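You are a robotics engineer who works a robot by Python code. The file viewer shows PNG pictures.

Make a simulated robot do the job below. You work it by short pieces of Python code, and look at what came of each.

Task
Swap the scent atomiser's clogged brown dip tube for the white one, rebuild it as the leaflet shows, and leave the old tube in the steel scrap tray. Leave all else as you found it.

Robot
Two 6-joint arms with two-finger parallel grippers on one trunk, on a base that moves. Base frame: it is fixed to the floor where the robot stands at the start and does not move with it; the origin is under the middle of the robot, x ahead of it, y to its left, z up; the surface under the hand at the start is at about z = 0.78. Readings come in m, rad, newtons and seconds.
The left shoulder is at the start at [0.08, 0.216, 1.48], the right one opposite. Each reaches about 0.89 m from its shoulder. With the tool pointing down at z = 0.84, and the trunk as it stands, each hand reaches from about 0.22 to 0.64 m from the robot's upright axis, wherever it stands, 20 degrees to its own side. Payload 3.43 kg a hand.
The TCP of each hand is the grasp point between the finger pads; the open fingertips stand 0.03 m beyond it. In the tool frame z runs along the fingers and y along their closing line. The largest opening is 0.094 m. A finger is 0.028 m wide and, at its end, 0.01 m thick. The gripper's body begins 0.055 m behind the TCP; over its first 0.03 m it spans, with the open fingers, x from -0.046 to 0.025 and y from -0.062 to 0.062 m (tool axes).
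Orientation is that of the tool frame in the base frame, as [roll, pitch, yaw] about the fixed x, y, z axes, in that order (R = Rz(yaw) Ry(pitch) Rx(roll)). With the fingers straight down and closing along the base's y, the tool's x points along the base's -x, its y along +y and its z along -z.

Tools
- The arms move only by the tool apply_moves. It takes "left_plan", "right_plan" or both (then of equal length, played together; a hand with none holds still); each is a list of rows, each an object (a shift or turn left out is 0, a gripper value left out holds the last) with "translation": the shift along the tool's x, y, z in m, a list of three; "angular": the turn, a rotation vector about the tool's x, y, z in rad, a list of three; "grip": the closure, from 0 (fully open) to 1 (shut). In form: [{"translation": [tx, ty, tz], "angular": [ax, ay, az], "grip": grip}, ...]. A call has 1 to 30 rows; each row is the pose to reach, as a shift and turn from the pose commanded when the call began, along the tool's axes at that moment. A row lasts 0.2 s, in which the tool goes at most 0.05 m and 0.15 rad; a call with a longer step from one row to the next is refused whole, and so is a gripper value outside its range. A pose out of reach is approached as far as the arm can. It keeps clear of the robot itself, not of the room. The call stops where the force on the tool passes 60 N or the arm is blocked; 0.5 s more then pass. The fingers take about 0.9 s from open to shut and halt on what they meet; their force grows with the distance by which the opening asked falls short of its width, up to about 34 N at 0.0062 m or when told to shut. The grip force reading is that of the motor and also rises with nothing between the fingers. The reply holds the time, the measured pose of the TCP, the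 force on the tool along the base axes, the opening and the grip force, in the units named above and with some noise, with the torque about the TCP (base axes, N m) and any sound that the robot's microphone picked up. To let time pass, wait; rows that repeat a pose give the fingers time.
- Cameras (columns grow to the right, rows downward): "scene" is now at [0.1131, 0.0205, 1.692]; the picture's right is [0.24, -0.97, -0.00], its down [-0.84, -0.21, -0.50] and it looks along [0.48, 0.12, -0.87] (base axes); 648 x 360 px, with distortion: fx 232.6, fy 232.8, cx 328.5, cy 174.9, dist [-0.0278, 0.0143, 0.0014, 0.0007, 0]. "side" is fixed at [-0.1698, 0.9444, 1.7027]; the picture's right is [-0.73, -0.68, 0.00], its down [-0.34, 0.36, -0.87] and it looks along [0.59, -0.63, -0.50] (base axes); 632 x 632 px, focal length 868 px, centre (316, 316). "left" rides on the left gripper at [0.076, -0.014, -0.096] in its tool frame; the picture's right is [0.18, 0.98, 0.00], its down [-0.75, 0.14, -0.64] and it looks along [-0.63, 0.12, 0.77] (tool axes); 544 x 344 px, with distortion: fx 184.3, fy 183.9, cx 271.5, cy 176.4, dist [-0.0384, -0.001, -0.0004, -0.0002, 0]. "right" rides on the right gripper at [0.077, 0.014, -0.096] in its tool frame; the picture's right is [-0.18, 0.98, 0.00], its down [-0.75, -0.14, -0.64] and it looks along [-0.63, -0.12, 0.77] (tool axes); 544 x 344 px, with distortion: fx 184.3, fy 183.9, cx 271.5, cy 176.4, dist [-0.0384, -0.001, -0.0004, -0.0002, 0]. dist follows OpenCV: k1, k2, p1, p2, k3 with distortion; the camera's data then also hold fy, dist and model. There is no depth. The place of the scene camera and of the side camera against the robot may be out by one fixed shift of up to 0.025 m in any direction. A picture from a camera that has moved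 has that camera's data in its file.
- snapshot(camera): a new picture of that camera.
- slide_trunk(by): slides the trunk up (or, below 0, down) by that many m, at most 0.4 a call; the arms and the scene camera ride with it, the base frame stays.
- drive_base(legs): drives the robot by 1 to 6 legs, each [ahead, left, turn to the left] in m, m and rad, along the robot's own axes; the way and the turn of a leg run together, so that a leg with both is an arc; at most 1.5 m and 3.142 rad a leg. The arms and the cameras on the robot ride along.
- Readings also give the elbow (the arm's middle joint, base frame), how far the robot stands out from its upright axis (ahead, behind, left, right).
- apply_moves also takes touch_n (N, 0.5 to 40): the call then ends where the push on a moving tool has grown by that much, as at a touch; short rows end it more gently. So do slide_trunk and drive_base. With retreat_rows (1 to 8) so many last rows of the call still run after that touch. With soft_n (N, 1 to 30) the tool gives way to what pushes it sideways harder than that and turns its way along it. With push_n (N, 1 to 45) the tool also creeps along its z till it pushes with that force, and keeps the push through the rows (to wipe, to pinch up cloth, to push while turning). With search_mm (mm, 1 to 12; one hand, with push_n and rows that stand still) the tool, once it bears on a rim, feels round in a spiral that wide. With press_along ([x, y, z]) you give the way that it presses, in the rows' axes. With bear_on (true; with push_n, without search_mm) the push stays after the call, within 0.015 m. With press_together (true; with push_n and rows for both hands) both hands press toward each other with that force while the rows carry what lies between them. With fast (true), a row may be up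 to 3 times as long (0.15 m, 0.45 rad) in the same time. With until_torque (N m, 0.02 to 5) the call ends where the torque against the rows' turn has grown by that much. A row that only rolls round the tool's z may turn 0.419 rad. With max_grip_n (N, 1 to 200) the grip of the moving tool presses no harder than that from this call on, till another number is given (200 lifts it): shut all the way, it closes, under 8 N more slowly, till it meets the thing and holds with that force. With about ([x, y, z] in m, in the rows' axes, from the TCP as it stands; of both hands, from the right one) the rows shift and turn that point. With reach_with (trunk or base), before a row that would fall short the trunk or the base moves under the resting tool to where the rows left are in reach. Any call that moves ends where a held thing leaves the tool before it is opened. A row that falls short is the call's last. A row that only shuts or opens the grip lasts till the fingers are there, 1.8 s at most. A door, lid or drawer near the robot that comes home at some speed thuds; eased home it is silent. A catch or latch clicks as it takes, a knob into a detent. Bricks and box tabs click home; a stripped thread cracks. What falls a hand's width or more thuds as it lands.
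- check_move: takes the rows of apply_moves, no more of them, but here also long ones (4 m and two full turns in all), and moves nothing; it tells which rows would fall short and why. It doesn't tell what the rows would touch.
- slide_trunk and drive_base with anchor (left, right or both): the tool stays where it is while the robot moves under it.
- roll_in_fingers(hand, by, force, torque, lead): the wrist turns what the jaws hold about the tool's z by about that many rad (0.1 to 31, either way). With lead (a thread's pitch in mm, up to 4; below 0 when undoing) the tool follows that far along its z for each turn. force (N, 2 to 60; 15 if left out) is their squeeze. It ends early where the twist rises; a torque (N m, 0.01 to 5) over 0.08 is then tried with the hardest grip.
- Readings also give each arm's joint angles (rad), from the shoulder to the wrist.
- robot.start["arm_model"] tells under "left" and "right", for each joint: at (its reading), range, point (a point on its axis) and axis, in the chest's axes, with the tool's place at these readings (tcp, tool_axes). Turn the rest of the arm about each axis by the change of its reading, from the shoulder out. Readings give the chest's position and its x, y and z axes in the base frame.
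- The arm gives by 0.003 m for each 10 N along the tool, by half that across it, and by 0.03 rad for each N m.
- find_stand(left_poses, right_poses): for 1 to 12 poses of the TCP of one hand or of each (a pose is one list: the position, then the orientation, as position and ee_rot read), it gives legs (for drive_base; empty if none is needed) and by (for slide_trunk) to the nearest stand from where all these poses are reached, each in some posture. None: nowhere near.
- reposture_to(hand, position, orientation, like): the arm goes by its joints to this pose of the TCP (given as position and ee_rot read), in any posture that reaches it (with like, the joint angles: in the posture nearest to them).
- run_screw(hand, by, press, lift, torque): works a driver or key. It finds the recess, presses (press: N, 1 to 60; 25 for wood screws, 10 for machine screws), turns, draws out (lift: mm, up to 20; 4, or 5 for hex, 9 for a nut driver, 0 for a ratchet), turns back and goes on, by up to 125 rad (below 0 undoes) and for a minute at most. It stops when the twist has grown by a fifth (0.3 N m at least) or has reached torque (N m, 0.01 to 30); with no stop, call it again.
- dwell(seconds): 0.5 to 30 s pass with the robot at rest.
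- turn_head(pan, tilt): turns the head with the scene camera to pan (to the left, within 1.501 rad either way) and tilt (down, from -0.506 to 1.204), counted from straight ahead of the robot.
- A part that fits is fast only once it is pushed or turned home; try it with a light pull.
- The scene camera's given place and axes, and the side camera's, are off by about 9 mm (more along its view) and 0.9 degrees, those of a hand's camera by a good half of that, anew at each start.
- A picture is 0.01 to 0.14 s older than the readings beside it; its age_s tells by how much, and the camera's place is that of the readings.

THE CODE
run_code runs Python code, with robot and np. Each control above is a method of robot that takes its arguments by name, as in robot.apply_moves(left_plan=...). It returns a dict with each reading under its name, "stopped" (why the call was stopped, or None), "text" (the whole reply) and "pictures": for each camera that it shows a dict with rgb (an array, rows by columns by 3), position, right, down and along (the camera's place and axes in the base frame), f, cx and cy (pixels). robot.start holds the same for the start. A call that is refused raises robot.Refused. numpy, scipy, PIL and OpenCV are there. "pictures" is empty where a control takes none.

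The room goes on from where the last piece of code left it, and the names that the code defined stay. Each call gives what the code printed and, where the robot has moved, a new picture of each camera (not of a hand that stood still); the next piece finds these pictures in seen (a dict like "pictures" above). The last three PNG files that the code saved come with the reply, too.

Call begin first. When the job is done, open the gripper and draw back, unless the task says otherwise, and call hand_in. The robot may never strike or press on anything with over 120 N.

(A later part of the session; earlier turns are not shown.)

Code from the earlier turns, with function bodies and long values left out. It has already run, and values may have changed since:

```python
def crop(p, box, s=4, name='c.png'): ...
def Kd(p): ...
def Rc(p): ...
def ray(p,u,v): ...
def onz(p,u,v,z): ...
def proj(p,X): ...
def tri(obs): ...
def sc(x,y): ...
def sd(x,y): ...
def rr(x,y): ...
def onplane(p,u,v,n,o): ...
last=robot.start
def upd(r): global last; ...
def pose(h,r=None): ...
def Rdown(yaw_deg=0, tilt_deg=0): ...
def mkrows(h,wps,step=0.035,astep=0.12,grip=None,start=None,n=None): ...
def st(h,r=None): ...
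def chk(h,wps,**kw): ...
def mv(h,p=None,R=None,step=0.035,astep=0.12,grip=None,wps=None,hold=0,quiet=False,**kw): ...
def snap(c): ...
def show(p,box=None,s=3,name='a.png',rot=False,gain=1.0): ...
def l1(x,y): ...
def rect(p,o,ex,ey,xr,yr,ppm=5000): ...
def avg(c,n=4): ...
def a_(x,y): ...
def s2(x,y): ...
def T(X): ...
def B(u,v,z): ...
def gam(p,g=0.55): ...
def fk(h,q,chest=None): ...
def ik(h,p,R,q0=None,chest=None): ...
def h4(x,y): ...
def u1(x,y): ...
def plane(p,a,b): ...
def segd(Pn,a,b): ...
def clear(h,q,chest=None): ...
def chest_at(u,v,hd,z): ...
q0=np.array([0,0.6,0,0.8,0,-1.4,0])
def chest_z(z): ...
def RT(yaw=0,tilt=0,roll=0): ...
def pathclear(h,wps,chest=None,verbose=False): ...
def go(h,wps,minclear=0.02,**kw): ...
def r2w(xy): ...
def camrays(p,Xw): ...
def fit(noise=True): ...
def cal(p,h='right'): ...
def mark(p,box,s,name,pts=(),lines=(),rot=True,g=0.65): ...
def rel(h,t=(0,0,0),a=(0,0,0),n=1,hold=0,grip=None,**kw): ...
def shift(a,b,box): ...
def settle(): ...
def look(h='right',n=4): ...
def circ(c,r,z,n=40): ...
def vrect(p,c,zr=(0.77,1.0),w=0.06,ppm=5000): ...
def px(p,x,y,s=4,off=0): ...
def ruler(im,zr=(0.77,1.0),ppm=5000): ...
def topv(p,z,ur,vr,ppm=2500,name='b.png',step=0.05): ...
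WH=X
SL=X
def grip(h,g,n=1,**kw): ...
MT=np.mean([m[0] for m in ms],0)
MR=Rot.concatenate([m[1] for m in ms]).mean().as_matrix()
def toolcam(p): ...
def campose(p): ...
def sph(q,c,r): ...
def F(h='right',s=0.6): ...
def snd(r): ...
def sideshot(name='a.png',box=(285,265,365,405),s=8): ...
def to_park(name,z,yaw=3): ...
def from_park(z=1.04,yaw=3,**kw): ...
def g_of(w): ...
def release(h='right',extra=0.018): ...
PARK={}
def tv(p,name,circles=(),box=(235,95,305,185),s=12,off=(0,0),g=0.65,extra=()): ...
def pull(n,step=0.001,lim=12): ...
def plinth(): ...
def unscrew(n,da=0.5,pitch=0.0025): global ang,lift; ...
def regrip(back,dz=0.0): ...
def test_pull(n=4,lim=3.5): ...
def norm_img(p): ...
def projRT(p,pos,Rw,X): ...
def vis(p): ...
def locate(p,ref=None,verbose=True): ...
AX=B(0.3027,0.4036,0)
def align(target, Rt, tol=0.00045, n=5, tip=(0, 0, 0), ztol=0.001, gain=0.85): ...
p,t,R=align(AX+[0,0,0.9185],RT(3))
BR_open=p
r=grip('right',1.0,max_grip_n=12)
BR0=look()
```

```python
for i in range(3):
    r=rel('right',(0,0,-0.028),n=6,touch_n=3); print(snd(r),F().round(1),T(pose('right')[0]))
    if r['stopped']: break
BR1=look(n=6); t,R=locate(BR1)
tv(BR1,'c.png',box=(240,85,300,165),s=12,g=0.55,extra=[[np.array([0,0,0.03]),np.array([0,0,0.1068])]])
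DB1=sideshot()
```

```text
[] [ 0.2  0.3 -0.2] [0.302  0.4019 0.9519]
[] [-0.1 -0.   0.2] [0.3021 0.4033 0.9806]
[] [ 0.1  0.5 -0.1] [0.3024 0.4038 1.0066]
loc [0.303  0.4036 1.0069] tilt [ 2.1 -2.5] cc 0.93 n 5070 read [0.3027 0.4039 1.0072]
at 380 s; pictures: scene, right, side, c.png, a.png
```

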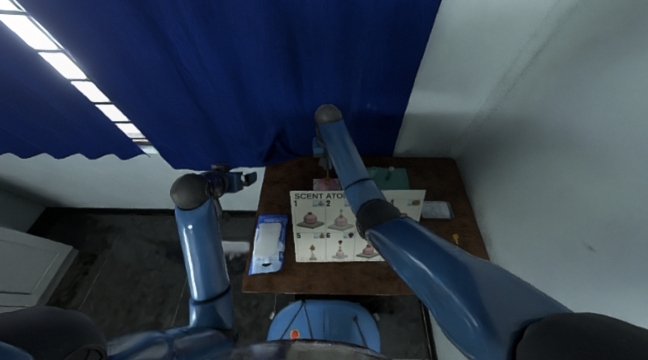

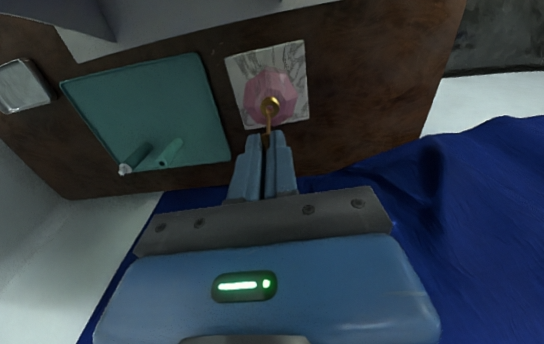

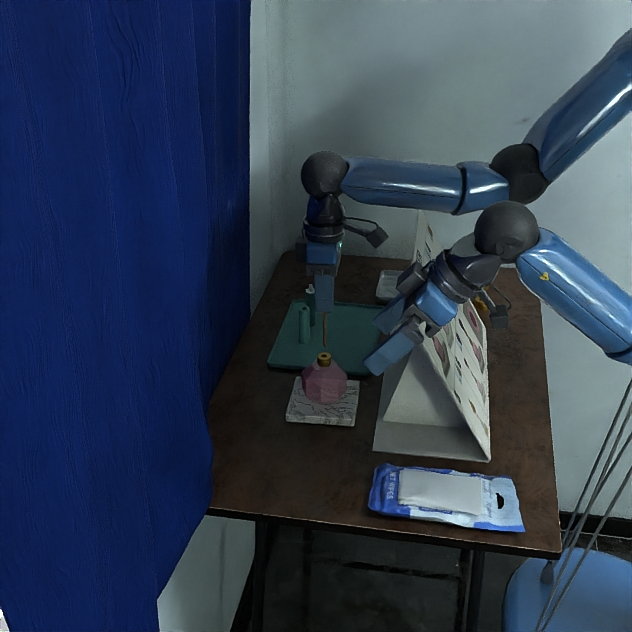

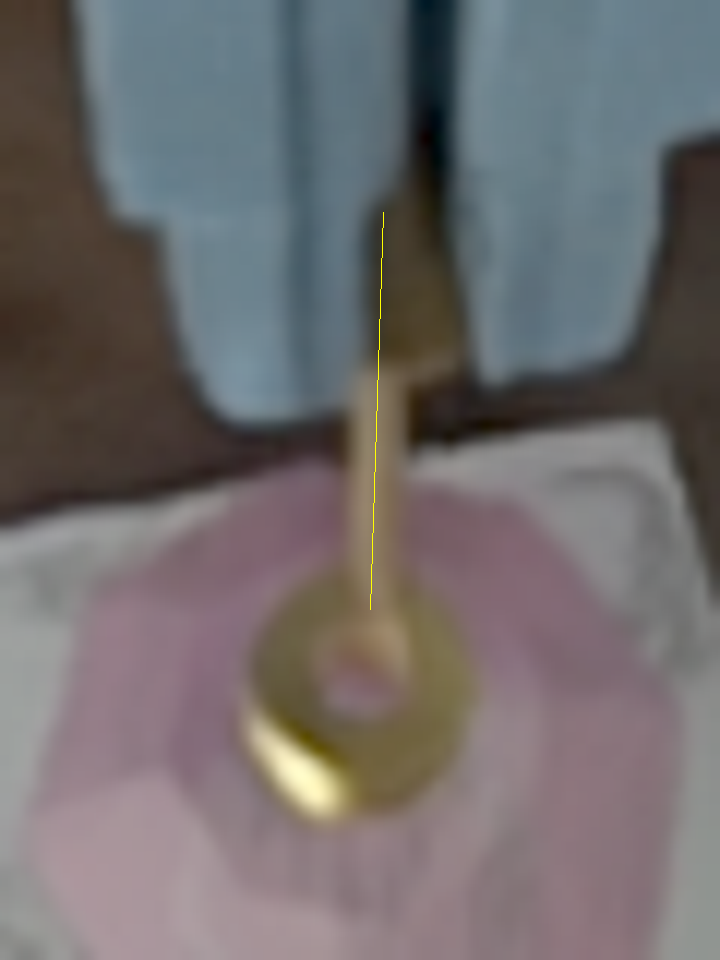

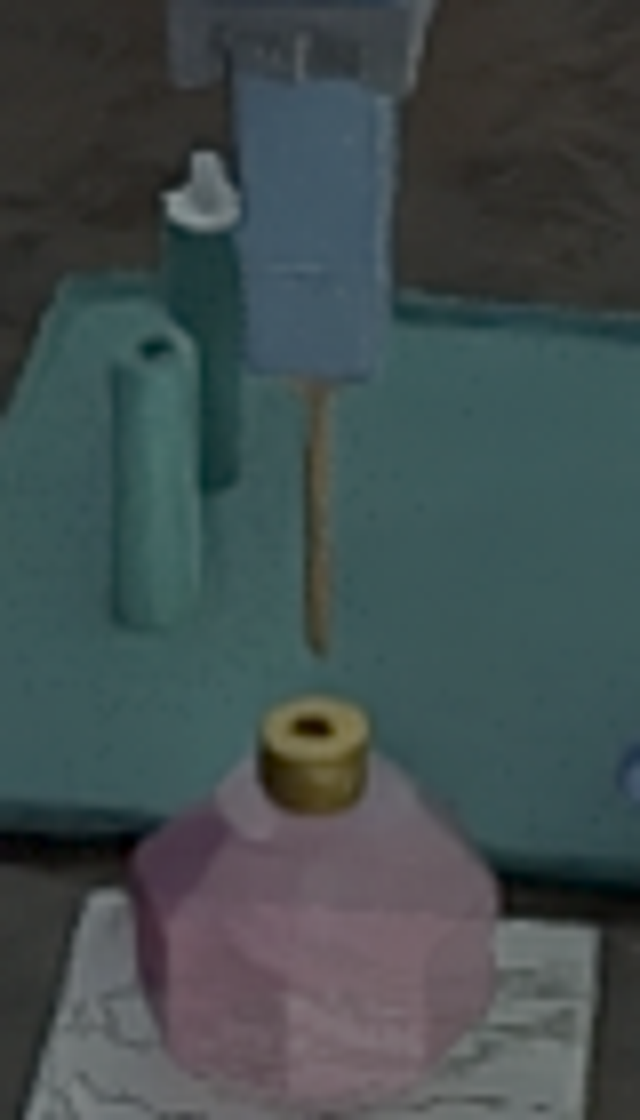

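```python
for z in [1.40,1.41,1.42,1.43]:
    ch=chest_z(z); s=''
    for X in [SL,WH]:
        q,e=ik('right',np.array([X[0],X[1],0.893]),RT(3),q0,ch); s+=' e%.4f cl%.3f q4 %.2f'%(e,clear('right',q,ch),q[3])
    print(z,s)
go('right',[(AX+[0,0,1.03],RT(3)),(np.array([SL[0],SL[1],1.035]),RT(3))],step=0.025); settle()
r=upd(robot.slide_trunk(by=1.41-last['chest position'][2])); settle(); print(r['chest position']); st('right')
go('right',(np.array([SL[0],SL[1],0.975]),RT(3)),step=0.01); settle()
p=look(n=6); t,R=campose(p); print(T(t),T(p['tcp']))
mark(p,(240,85,300,165),12,'c.png',[t+R@np.array([0,0,0.105]),SL],[circ(SL,0.005,0.86)],g=0.55)
d=sideshot()
```

```text
1.4  e0.0000 cl0.046 q4 0.50 e0.0000 cl0.052 q4 0.43
1.41  e0.0000 cl0.062 q4 0.38 e0.0004 cl0.080 q4 0.22
1.42  e0.0019 cl0.083 q4 0.22 e0.0038 cl0.083 q4 0.22
1.43  e0.0054 cl0.087 q4 0.22 e0.0074 cl0.087 q4 0.22
right t 382.6 p [ 0.8711 -0.13    1.0346] rot [ 3.14   0.006 -2.522] F [0.4, -0.1, -0.1] M [-0.01, -0.02, -0.01] open 0.0077 gf 24.9 stopped None
[0.1803, -0.3261, 1.41]
right t 384.7 p [ 0.8692 -0.1292  0.9931] rot [-3.14   0.003 -2.524] F [0.1, -0.3, -0.3] M [0.0, -0.02, 0.0] open 0.0077 gf 24.4 stopped None
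right t 385.5 p [ 0.8707 -0.1277  0.9728] rot [ 3.14   0.005 -2.512] F [0.7, -0.1, -0.5] M [-0.01, -0.02, -0.03] open 0.0077 gf 25.1 stopped None
[0.5032 0.4779 0.974 ] [0.5021 0.4782 0.9729]
at 386 s; pictures: scene, right, left, side, c.png, a.png
```

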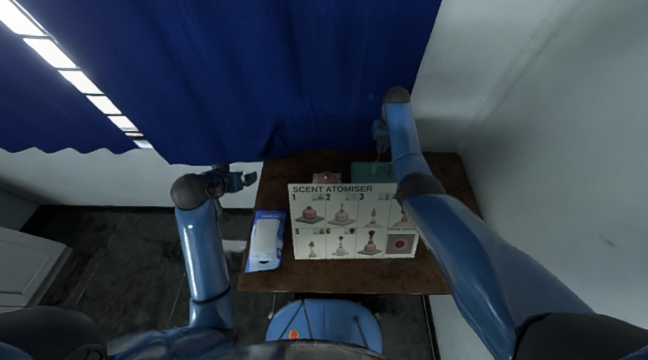

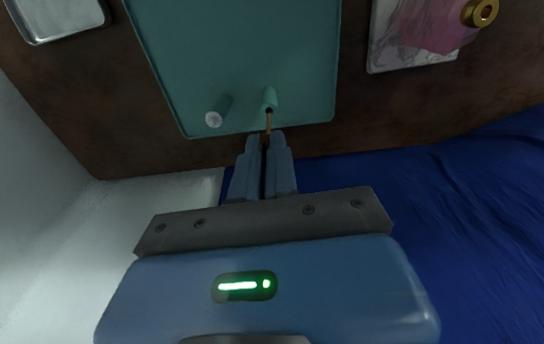

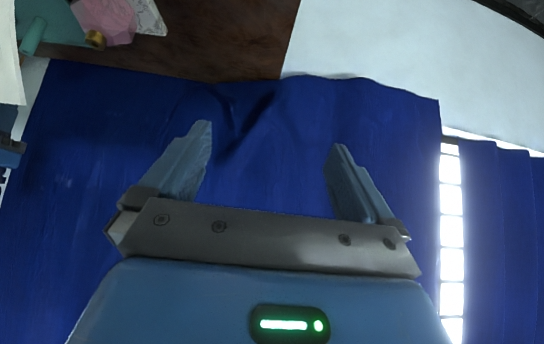

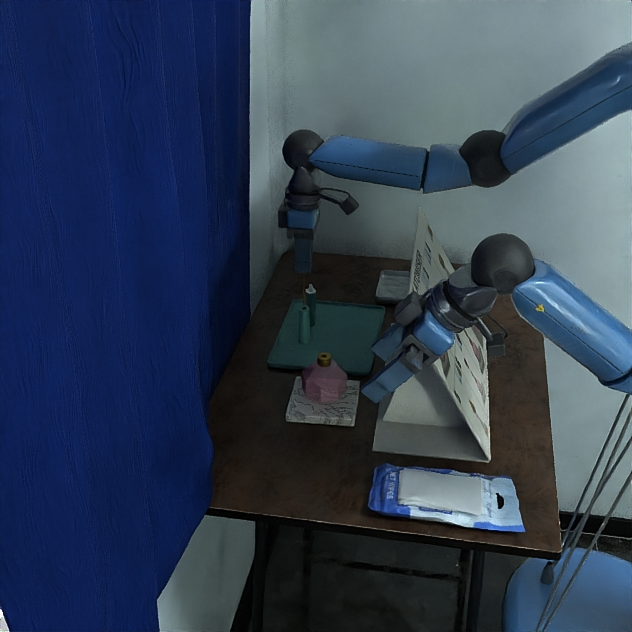

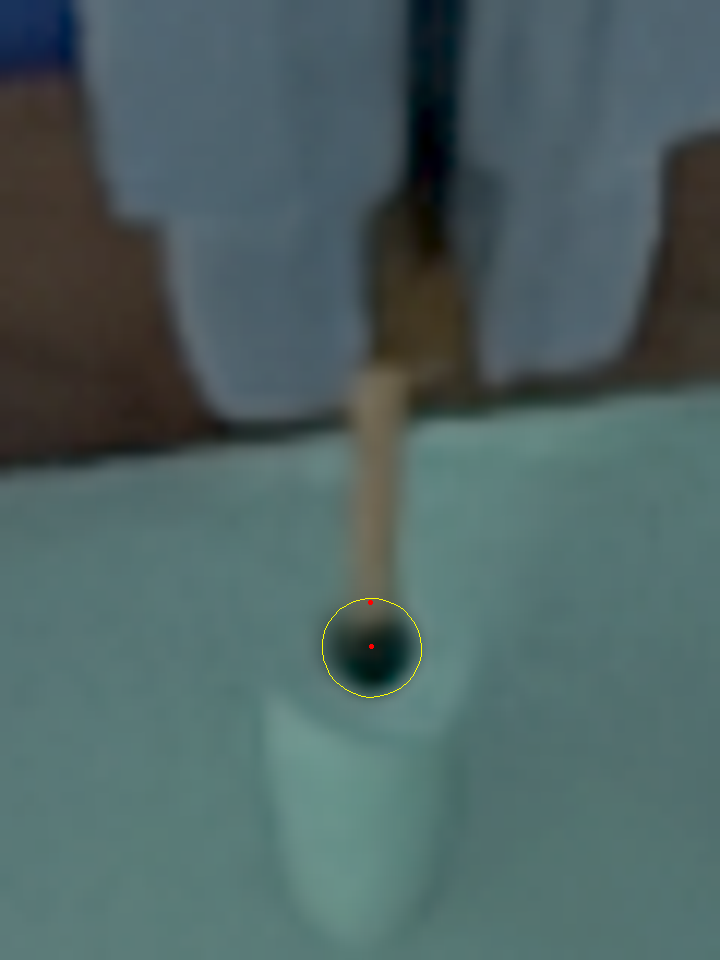

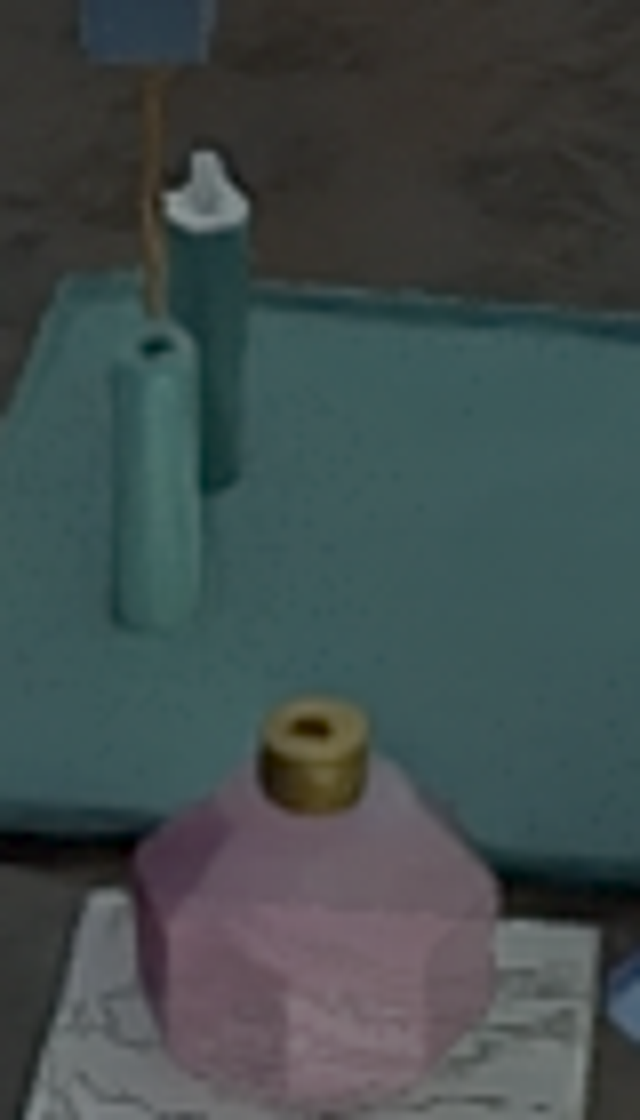

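```python
r=rel('right',(0,0,0.02),n=10,touch_n=2); print(snd(r),F().round(1),T(pose('right')[0]))
if not r['stopped']:
    t=pose('right')[0]
    r=mv('right',np.array([SL[0],SL[1],0.905]),RT(3),step=0.004,touch_n=2); print(snd(r),F().round(1),T(pose('right')[0]))
p=look(); tv(p,'c.png',box=(240,85,300,165),s=10,g=0.55); d=sideshot()
```

```text
[] [ 0.1  0.2 -0.1] [0.503  0.4776 0.9544]
right t 392.2 p [ 0.8699 -0.1295  0.9053] rot [-3.141 -0.004 -2.516] F [-0.2, -0.3, 0.1] M [0.02, 0.02, 0.03] open 0.0077 gf 25.0 stopped None
[] [-0.2  0.  -0.1] [0.5039 0.4765 0.905 ]
at 393 s; pictures: scene, right, side, c.png, a.png
```

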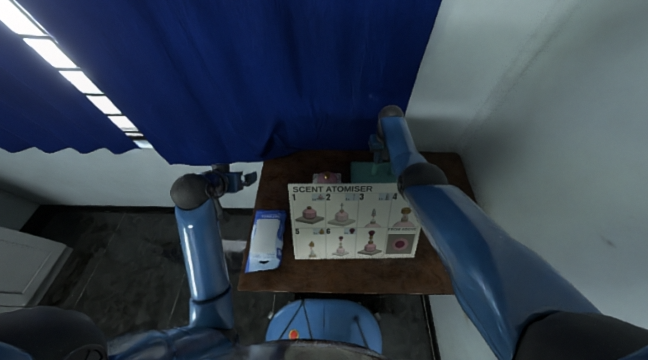

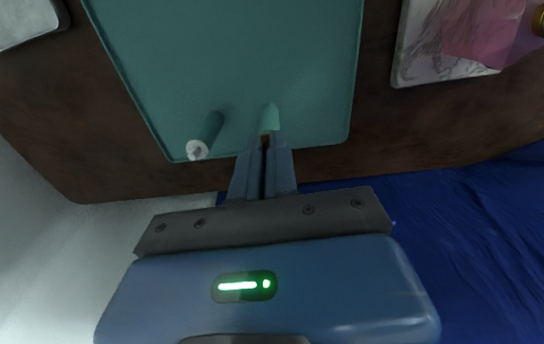

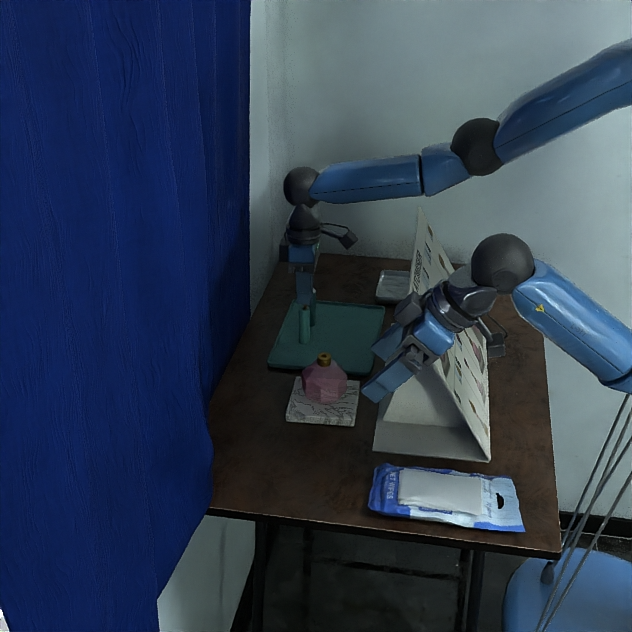

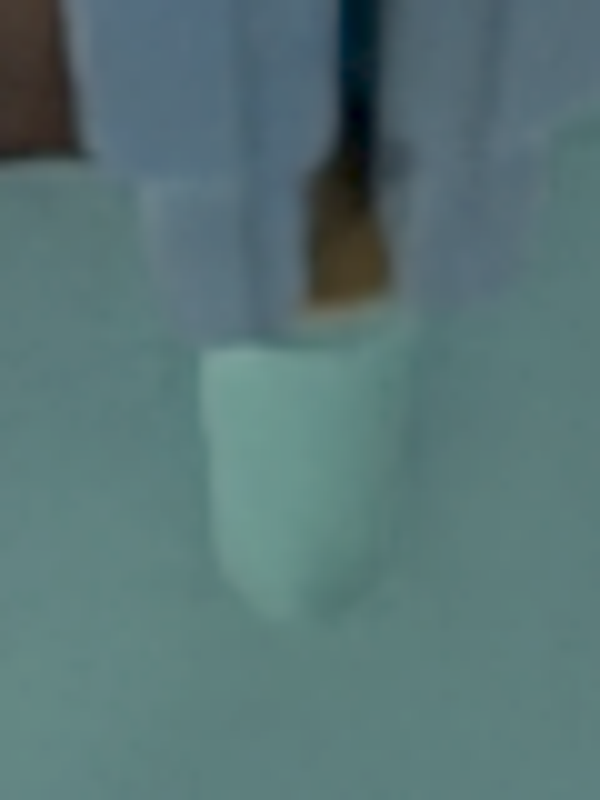

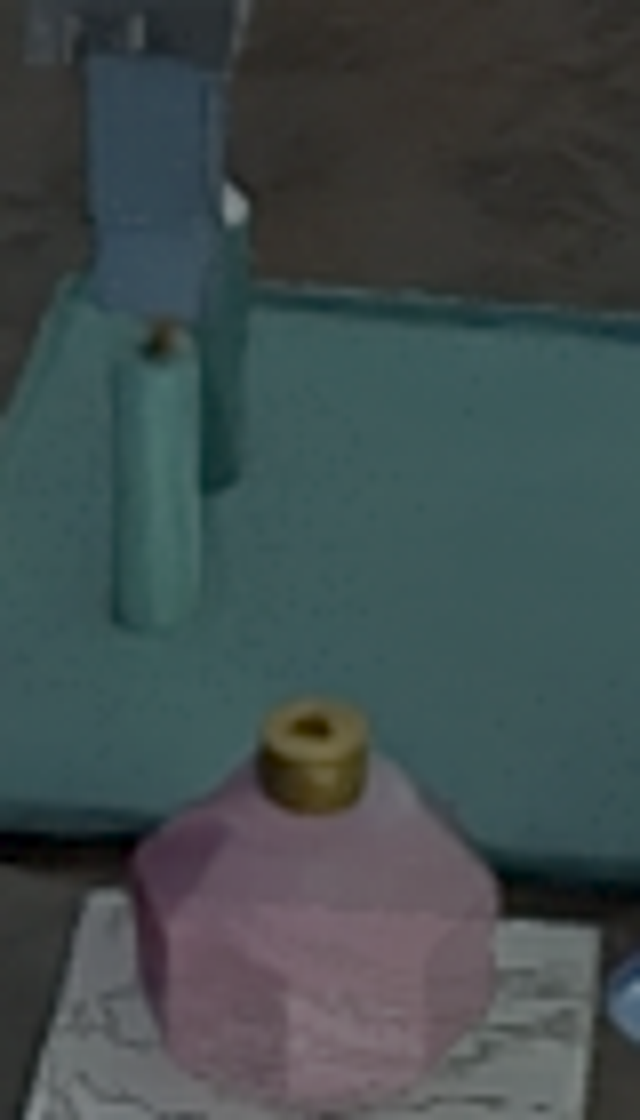

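```python
r=rel('right',(-0.0006,0.0005,0.014),n=14,touch_n=2); print(snd(r),F().round(1),T(pose('right')[0]),last['right_joint angles'])
r=release(extra=0.022); p=look(); BRS_open=p; print(T(campose(p)[0])); tv(p,'a.png',[(0.0107,0.0323),(0.004,0.02)],box=(240,105,300,175),s=10,g=0.55)
rel('right',(0,0,-0.05),n=4); settle()
r=upd(robot.slide_trunk(by=-0.012)); settle()
go('right',(np.array([WH[0],WH[1],0.93]),RT(3)),step=0.02,quiet=True); settle()
go('right',(np.array([WH[0],WH[1],0.8945]),RT(3)),step=0.01); settle()
p=look(n=6); print(T(campose(p)[0]),last['right_joint angles']); tv(p,'b.png',[(0.0107,0.0323),(0.004,0.02)],box=(240,105,300,175),s=10,g=0.55)
```

```text
["stopped in row 14 (right hand): the force on the tool changed by as much as was asked; the commanded pose now lies on the row's line, as far along as the tool got"] [ 0.4 -0.2  1.4] [0.502  0.4794 0.8935] [-0.009, 0.949, 0.0, 0.316, 0.0, -1.269, -0.042]
[0.5028 0.4784 0.8934]
right t 404.7 p [ 0.9081 -0.1855  0.894 ] rot [-3.141  0.004 -2.514] F [-0.2, -1.0, 0.2] M [-0.01, 0.0, 0.02] open 0.0296 gf 0.1 stopped None
[0.5722 0.4761 0.8952] [0.105, 0.887, 0.0, 0.487, 0.002, -1.372, -0.155]
at 405 s; pictures: scene, right, left, side, a.png, b.png
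```

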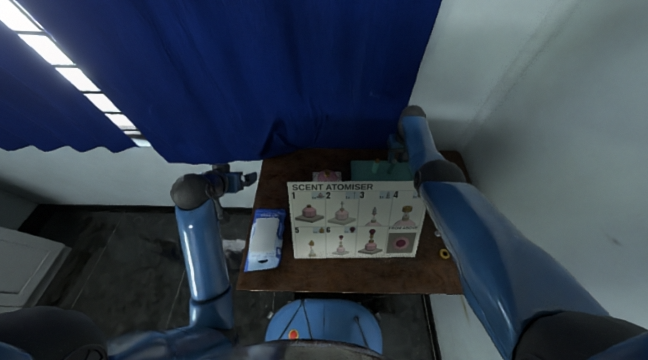

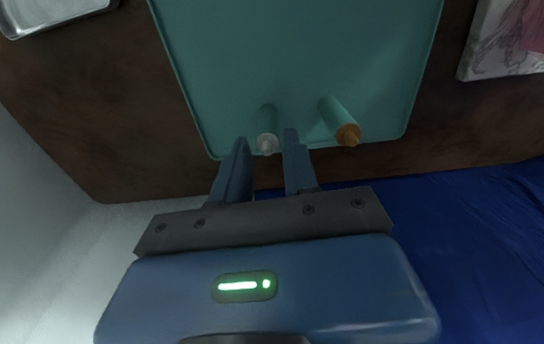

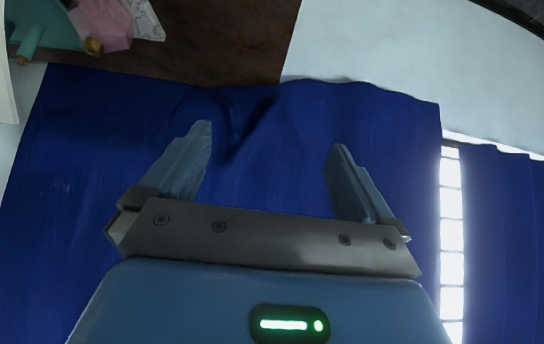

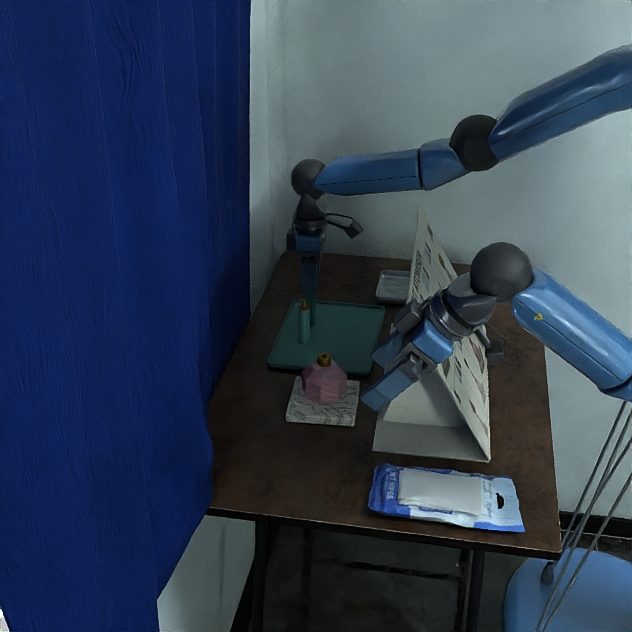

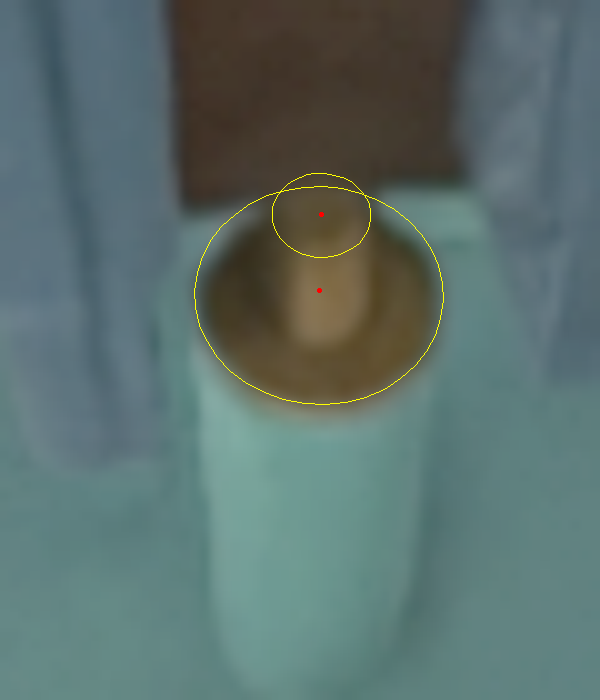

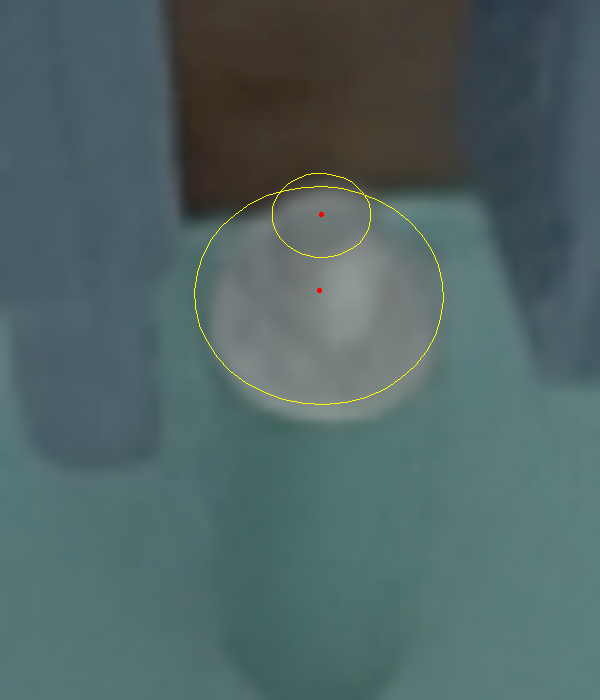

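```python
rel('right',(0,-0.0006,0.001)); settle()
p=look(); print(T(campose(p)[0]),T(p['tcp'])); tv(p,'b.png',[(0.0107,0.0323),(0.004,0.02)],box=(240,105,300,175),s=8,g=0.55)
r=grip('right',1.0,max_grip_n=12); print(F(),last['right_opening'],last['right_grasp_force'],snd(r))
for dz in (0.006,0.028,0.028,0.028):
    r=rel('right',(0,0,-dz),n=6,touch_n=3); print(snd(r),F().round(1),T(pose('right')[0]))
    if r['stopped']: break
p=look(n=6); tv(p,'c.png',box=(240,85,300,165),s=10,g=0.55,extra=[[np.array([0,0,0.03]),np.array([0,0,0.105])]]); d=sideshot(box=(285,240,365,380))
```

```text
[0.573  0.4766 0.8932] [0.5716 0.477  0.8949]
[ 0.0822 -0.2788  1.19  ] 0.0076 22.1 []
[] [-0.1  0.2  0.2] [0.5716 0.4772 0.9013]
[] [-0.1  0.  -0.1] [0.5723 0.4769 0.9276]
[] [ 0.1 -0.1 -0.3] [0.5726 0.477  0.9558]
[] [-0.1 -0.   0.1] [0.5733 0.4757 0.9837]
at 418 s; pictures: scene, right, side, b.png, c.png, a.png
```

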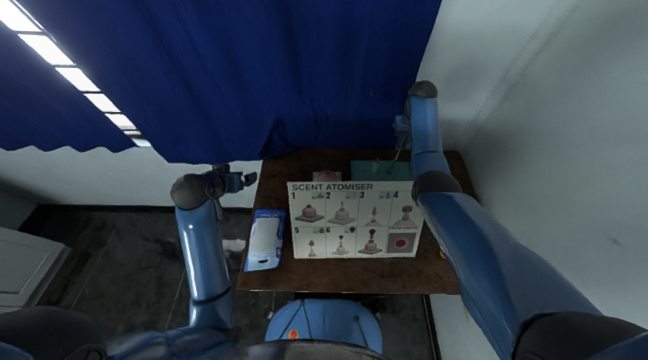

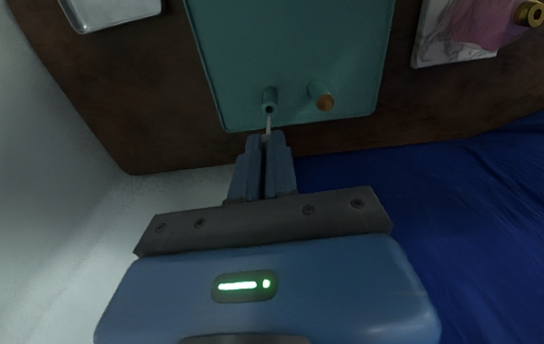

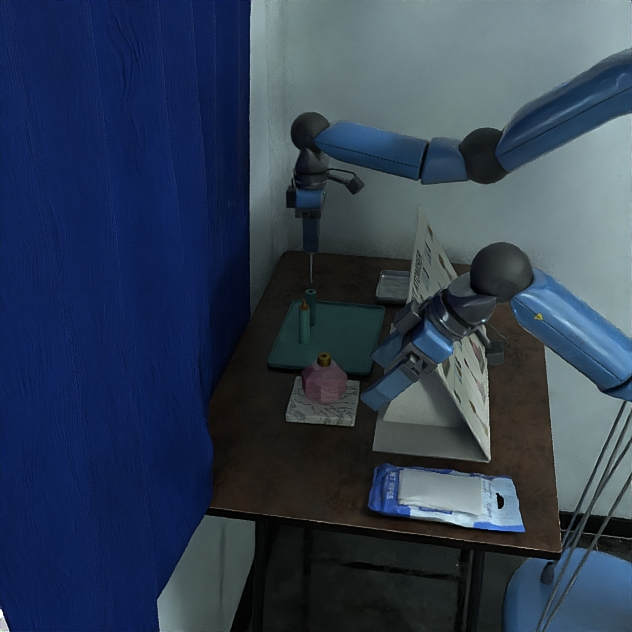

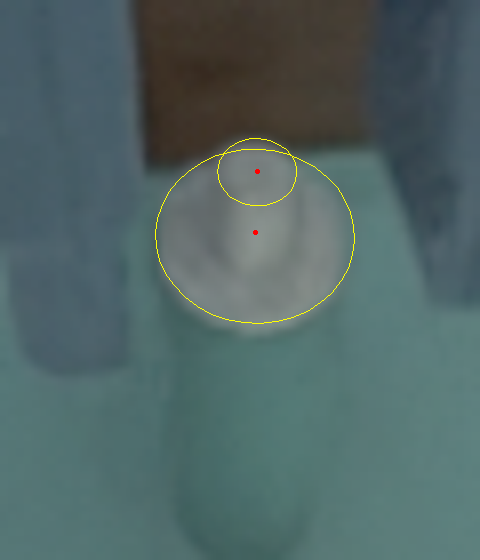

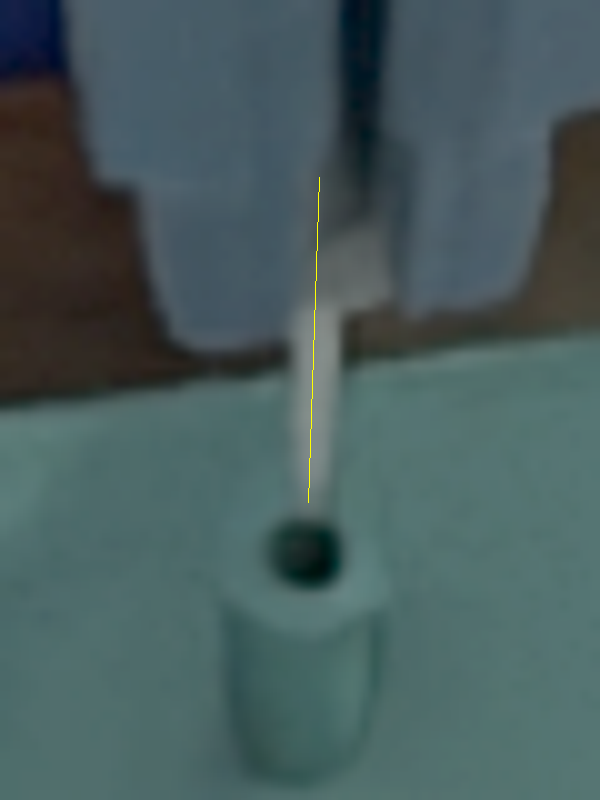

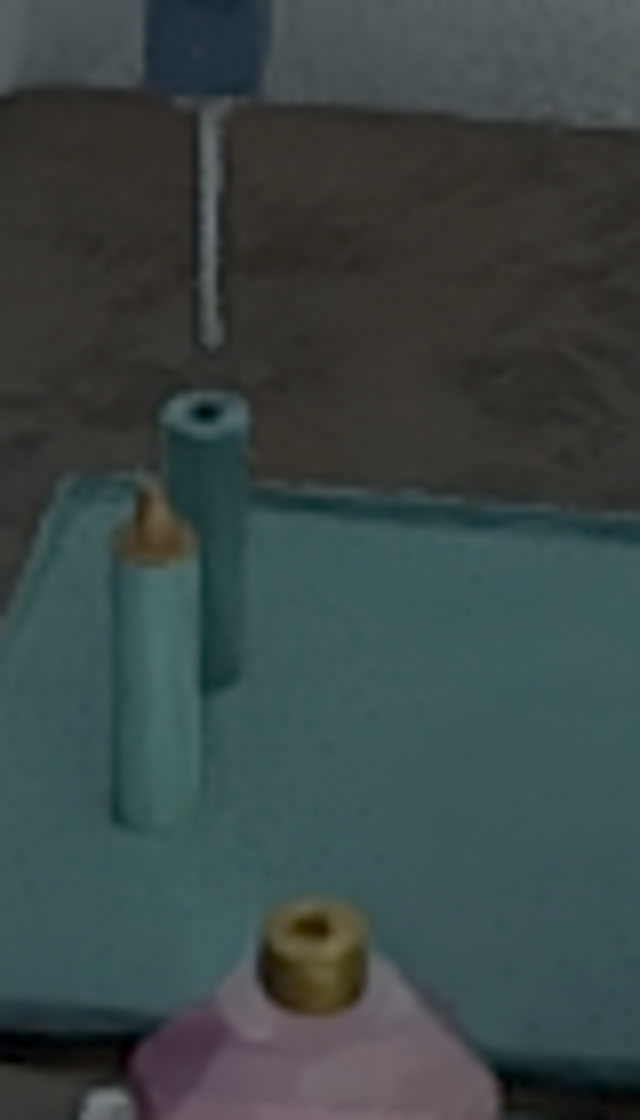

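```python
r=upd(robot.slide_trunk(by=1.452-last['chest position'][2])); settle(); st('right')
go('right',[(AX+[0,0,1.035],RT(3))],step=0.025); settle()
go('right',[(AX+[0,0,0.998],RT(3))],step=0.015,quiet=True); settle()
p,t,R=align(AX+[0,0,0.998-0.105],RT(3),tip=(0,0,0.105),tol=0.0007,ztol=0.002)
tv(p,'c.png',box=(240,85,300,165),s=10,g=0.55,extra=[[np.array([0,0,0.03]),np.array([0,0,0.105])]]); d=sideshot()
```

```text
right t 419.9 p [ 0.9074 -0.1885  1.0365] rot [-3.141 -0.002 -2.517] F [0.1, 0.8, -0.5] M [0.01, 0.03, 0.0] open 0.0076 gf 22.4 stopped None
right t 422.8 p [0.6999 0.0019 1.0381] rot [ 3.132 -0.001 -2.516] F [-0.5, -0.2, 0.4] M [-0.03, -0.02, 0.01] open 0.0076 gf 22.4 stopped None
loc [0.3046 0.4025 0.9966] tilt [ 1.6 -0.9] cc 0.94 n 5090 read [0.3042 0.4024 0.9966]
loc [0.3028 0.4038 0.9978] tilt [ 1.  -1.7] cc 0.94 n 5078 read [0.3028 0.4037 0.9978]
  err mm [-0.19 -0.02  0.18]
at 426 s; pictures: scene, right, left, side, c.png, a.png
```

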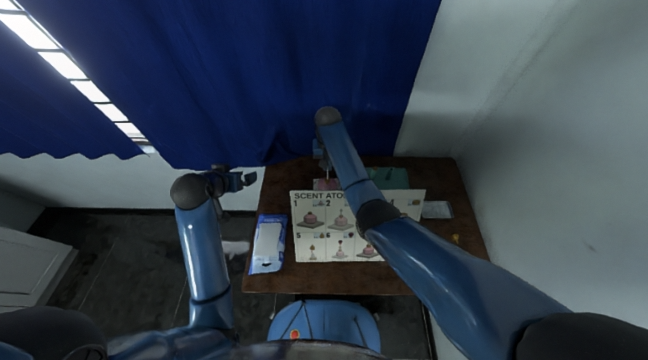

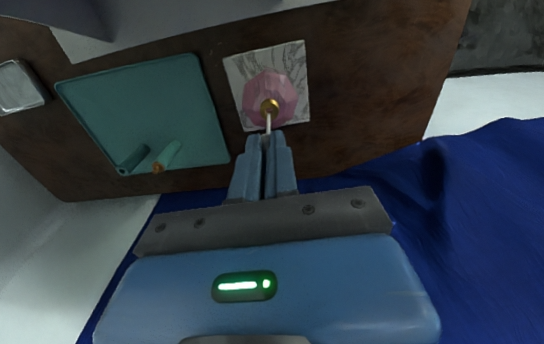

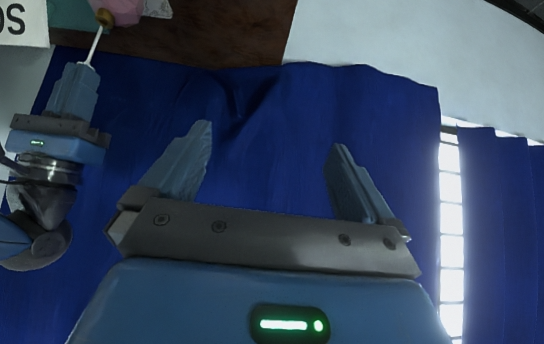

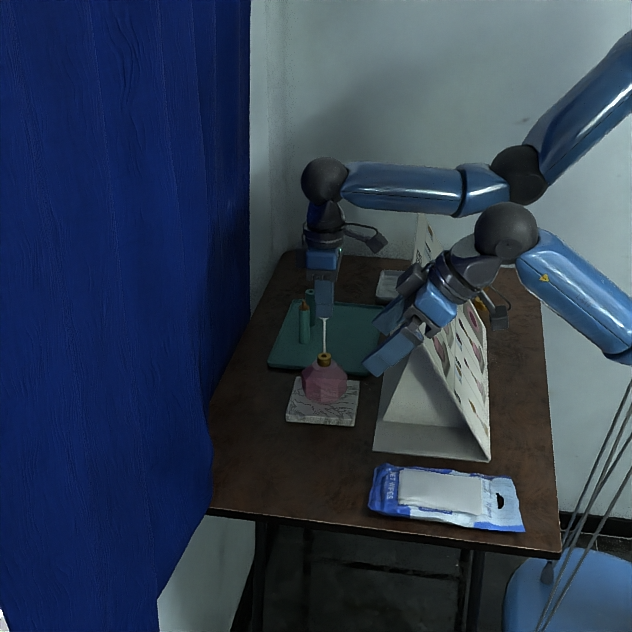

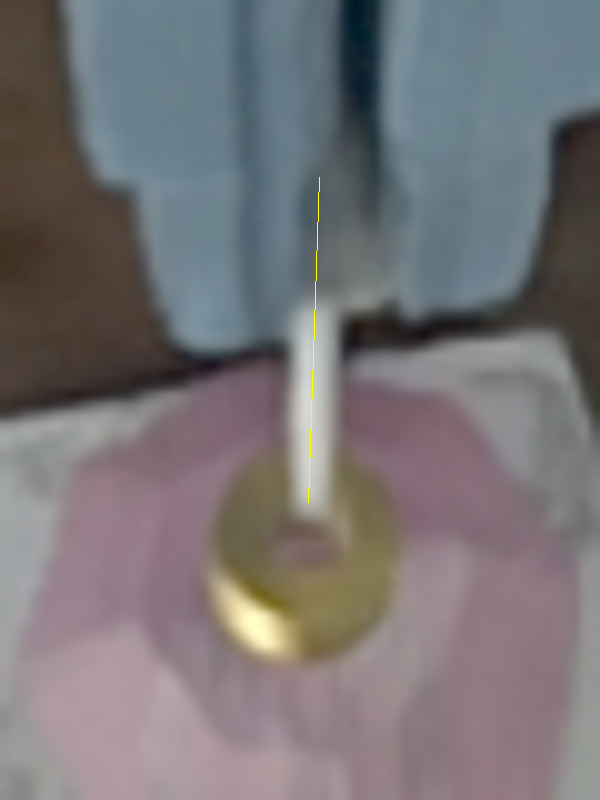

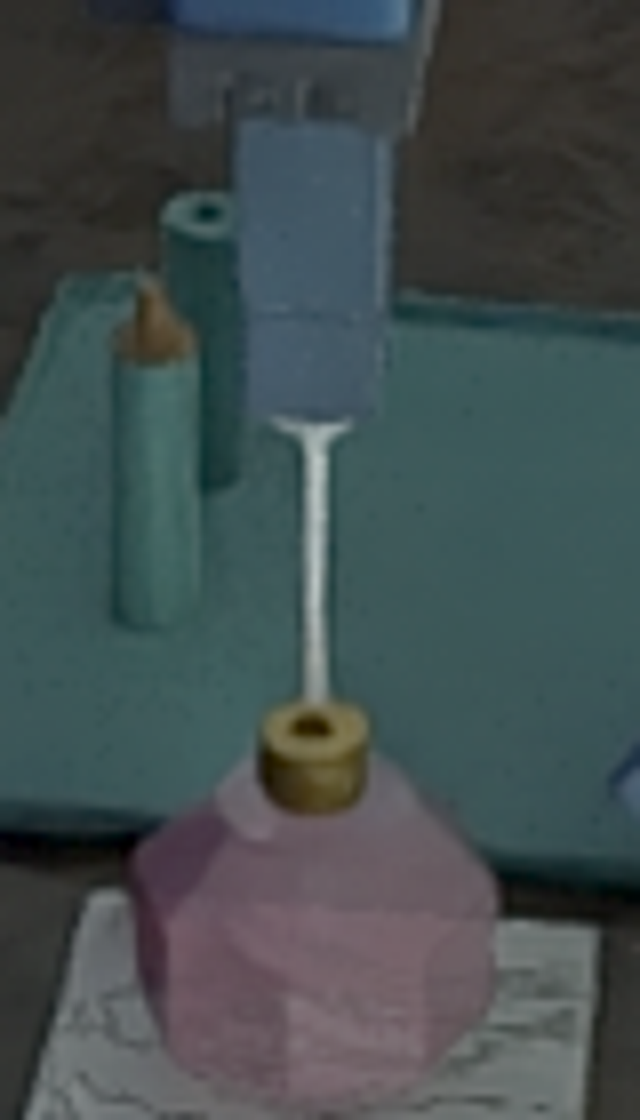

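```python
ok=True
for dz in (0.02,0.045):
    r=rel('right',(0,0,dz),n=10,touch_n=2); print(snd(r),F().round(1),T(pose('right')[0]))
    if r['stopped']: ok=False; break
if ok:
    p,t,R=align(AX+[0,0,0.932],RT(3),ztol=0.002,n=4)
    r=rel('right',(0,0,0.018),n=18,touch_n=3); print(snd(r),F().round(1),T(pose('right')[0]))
    p=look(); locate(p); d=sideshot()
```

```text
[] [-0.2  0.2 -0.3] [0.3045 0.4044 0.9787]
[] [-0.3  0.1  0.1] [0.3041 0.4043 0.9347]
loc [0.3039 0.4045 0.9346] tilt [ 1.5 -1.5] cc 0.98 n 5090 read [0.3044 0.4046 0.9347]
loc [0.3031 0.4033 0.9318] tilt [0.8 7.9] cc 0.98 n 5138 read [0.3034 0.4028 0.9314]
loc [0.3019 0.4039 0.9315] tilt [ 2.6 -2.2] cc 0.98 n 5138 read [0.3017 0.4036 0.9318]
loc [0.3025 0.4033 0.9317] tilt [ 4.2 -2.2] cc 0.98 n 5134 read [0.3027 0.4037 0.9313]
  err mm [0.16 0.31 0.26]
["stopped in row 16 (right hand): the force on the tool changed by as much as was asked; the commanded pose now lies on the row's line, as far along as the tool got"] [ 0.  -0.1  1.1] [0.3035 0.4041 0.9186]
loc [0.303  0.4038 0.9194] tilt [ 1.7 -2.5] cc 0.98 n 5147 read [0.3035 0.4036 0.9186]
at 439 s; pictures: scene, right, side, a.png
```

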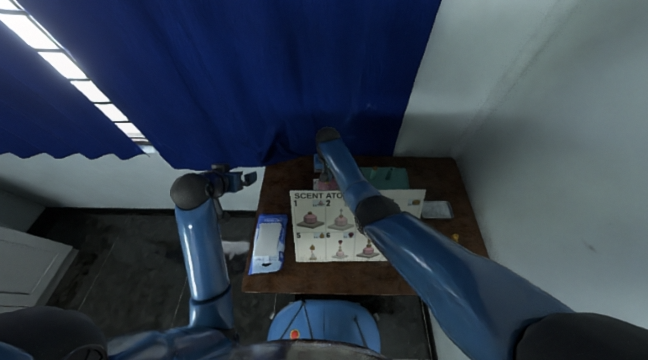

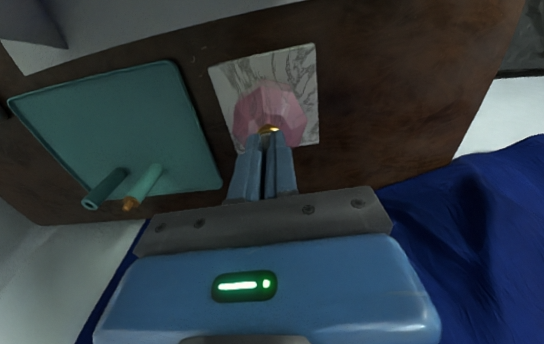

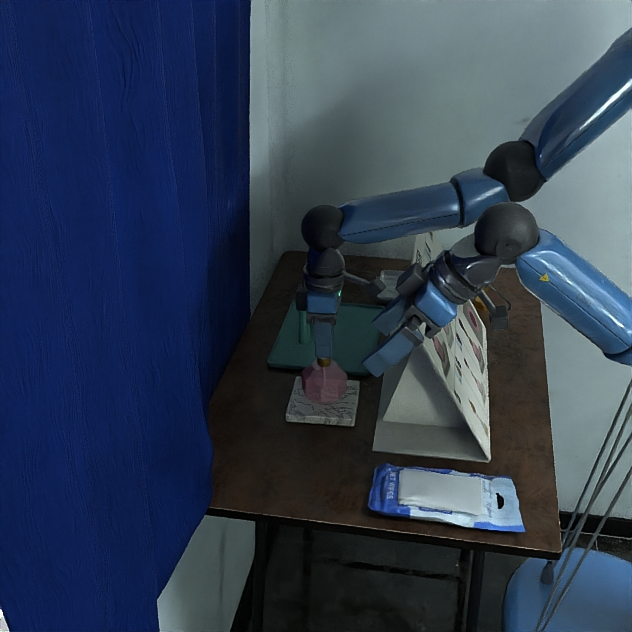

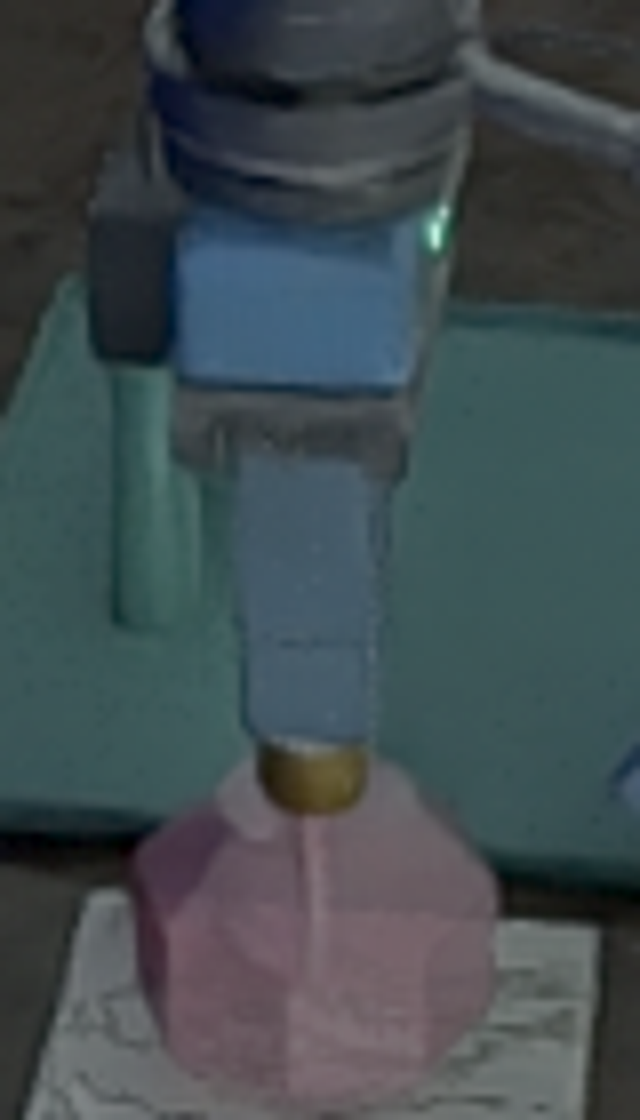

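```python
r=release(extra=0.024); print(snd(r)); p=look(n=6); t,R=locate(p)
def wv(p,t,R,name,circles,box=(240,105,300,175),s=10,g=0.55,c=None):
    q=dict(p); q['position']=t+R@MT; q['right'],q['down'],q['along']=(R@MR).T; c=AX if c is None else c
    mark(q,box,s,name,[np.array([c[0],c[1],z]) for r,z in circles],[circ(c,r,z) for r,z in circles],g=g)
wv(p,t,R,'a.png',[(0.0107,0.8865),(0.004,0.899)])
wv(BR_open,*locate(BR_open),'b.png',[(0.0107,0.8865),(0.004,0.899)])
rel('right',(0,0,-0.05),n=4); settle(); d=sideshot('c.png')
```

```text
[]
loc [0.3033 0.4038 0.9189] tilt [ 1.6 -3.5] cc 0.99 n 5134 read [0.3039 0.4043 0.9184]
loc [0.3025 0.403  0.9188] tilt [ 1.1 -1.1] cc 0.99 n 5150 read [0.3027 0.4031 0.9172]
at 442 s; pictures: scene, right, side, a.png, b.png, c.png
```

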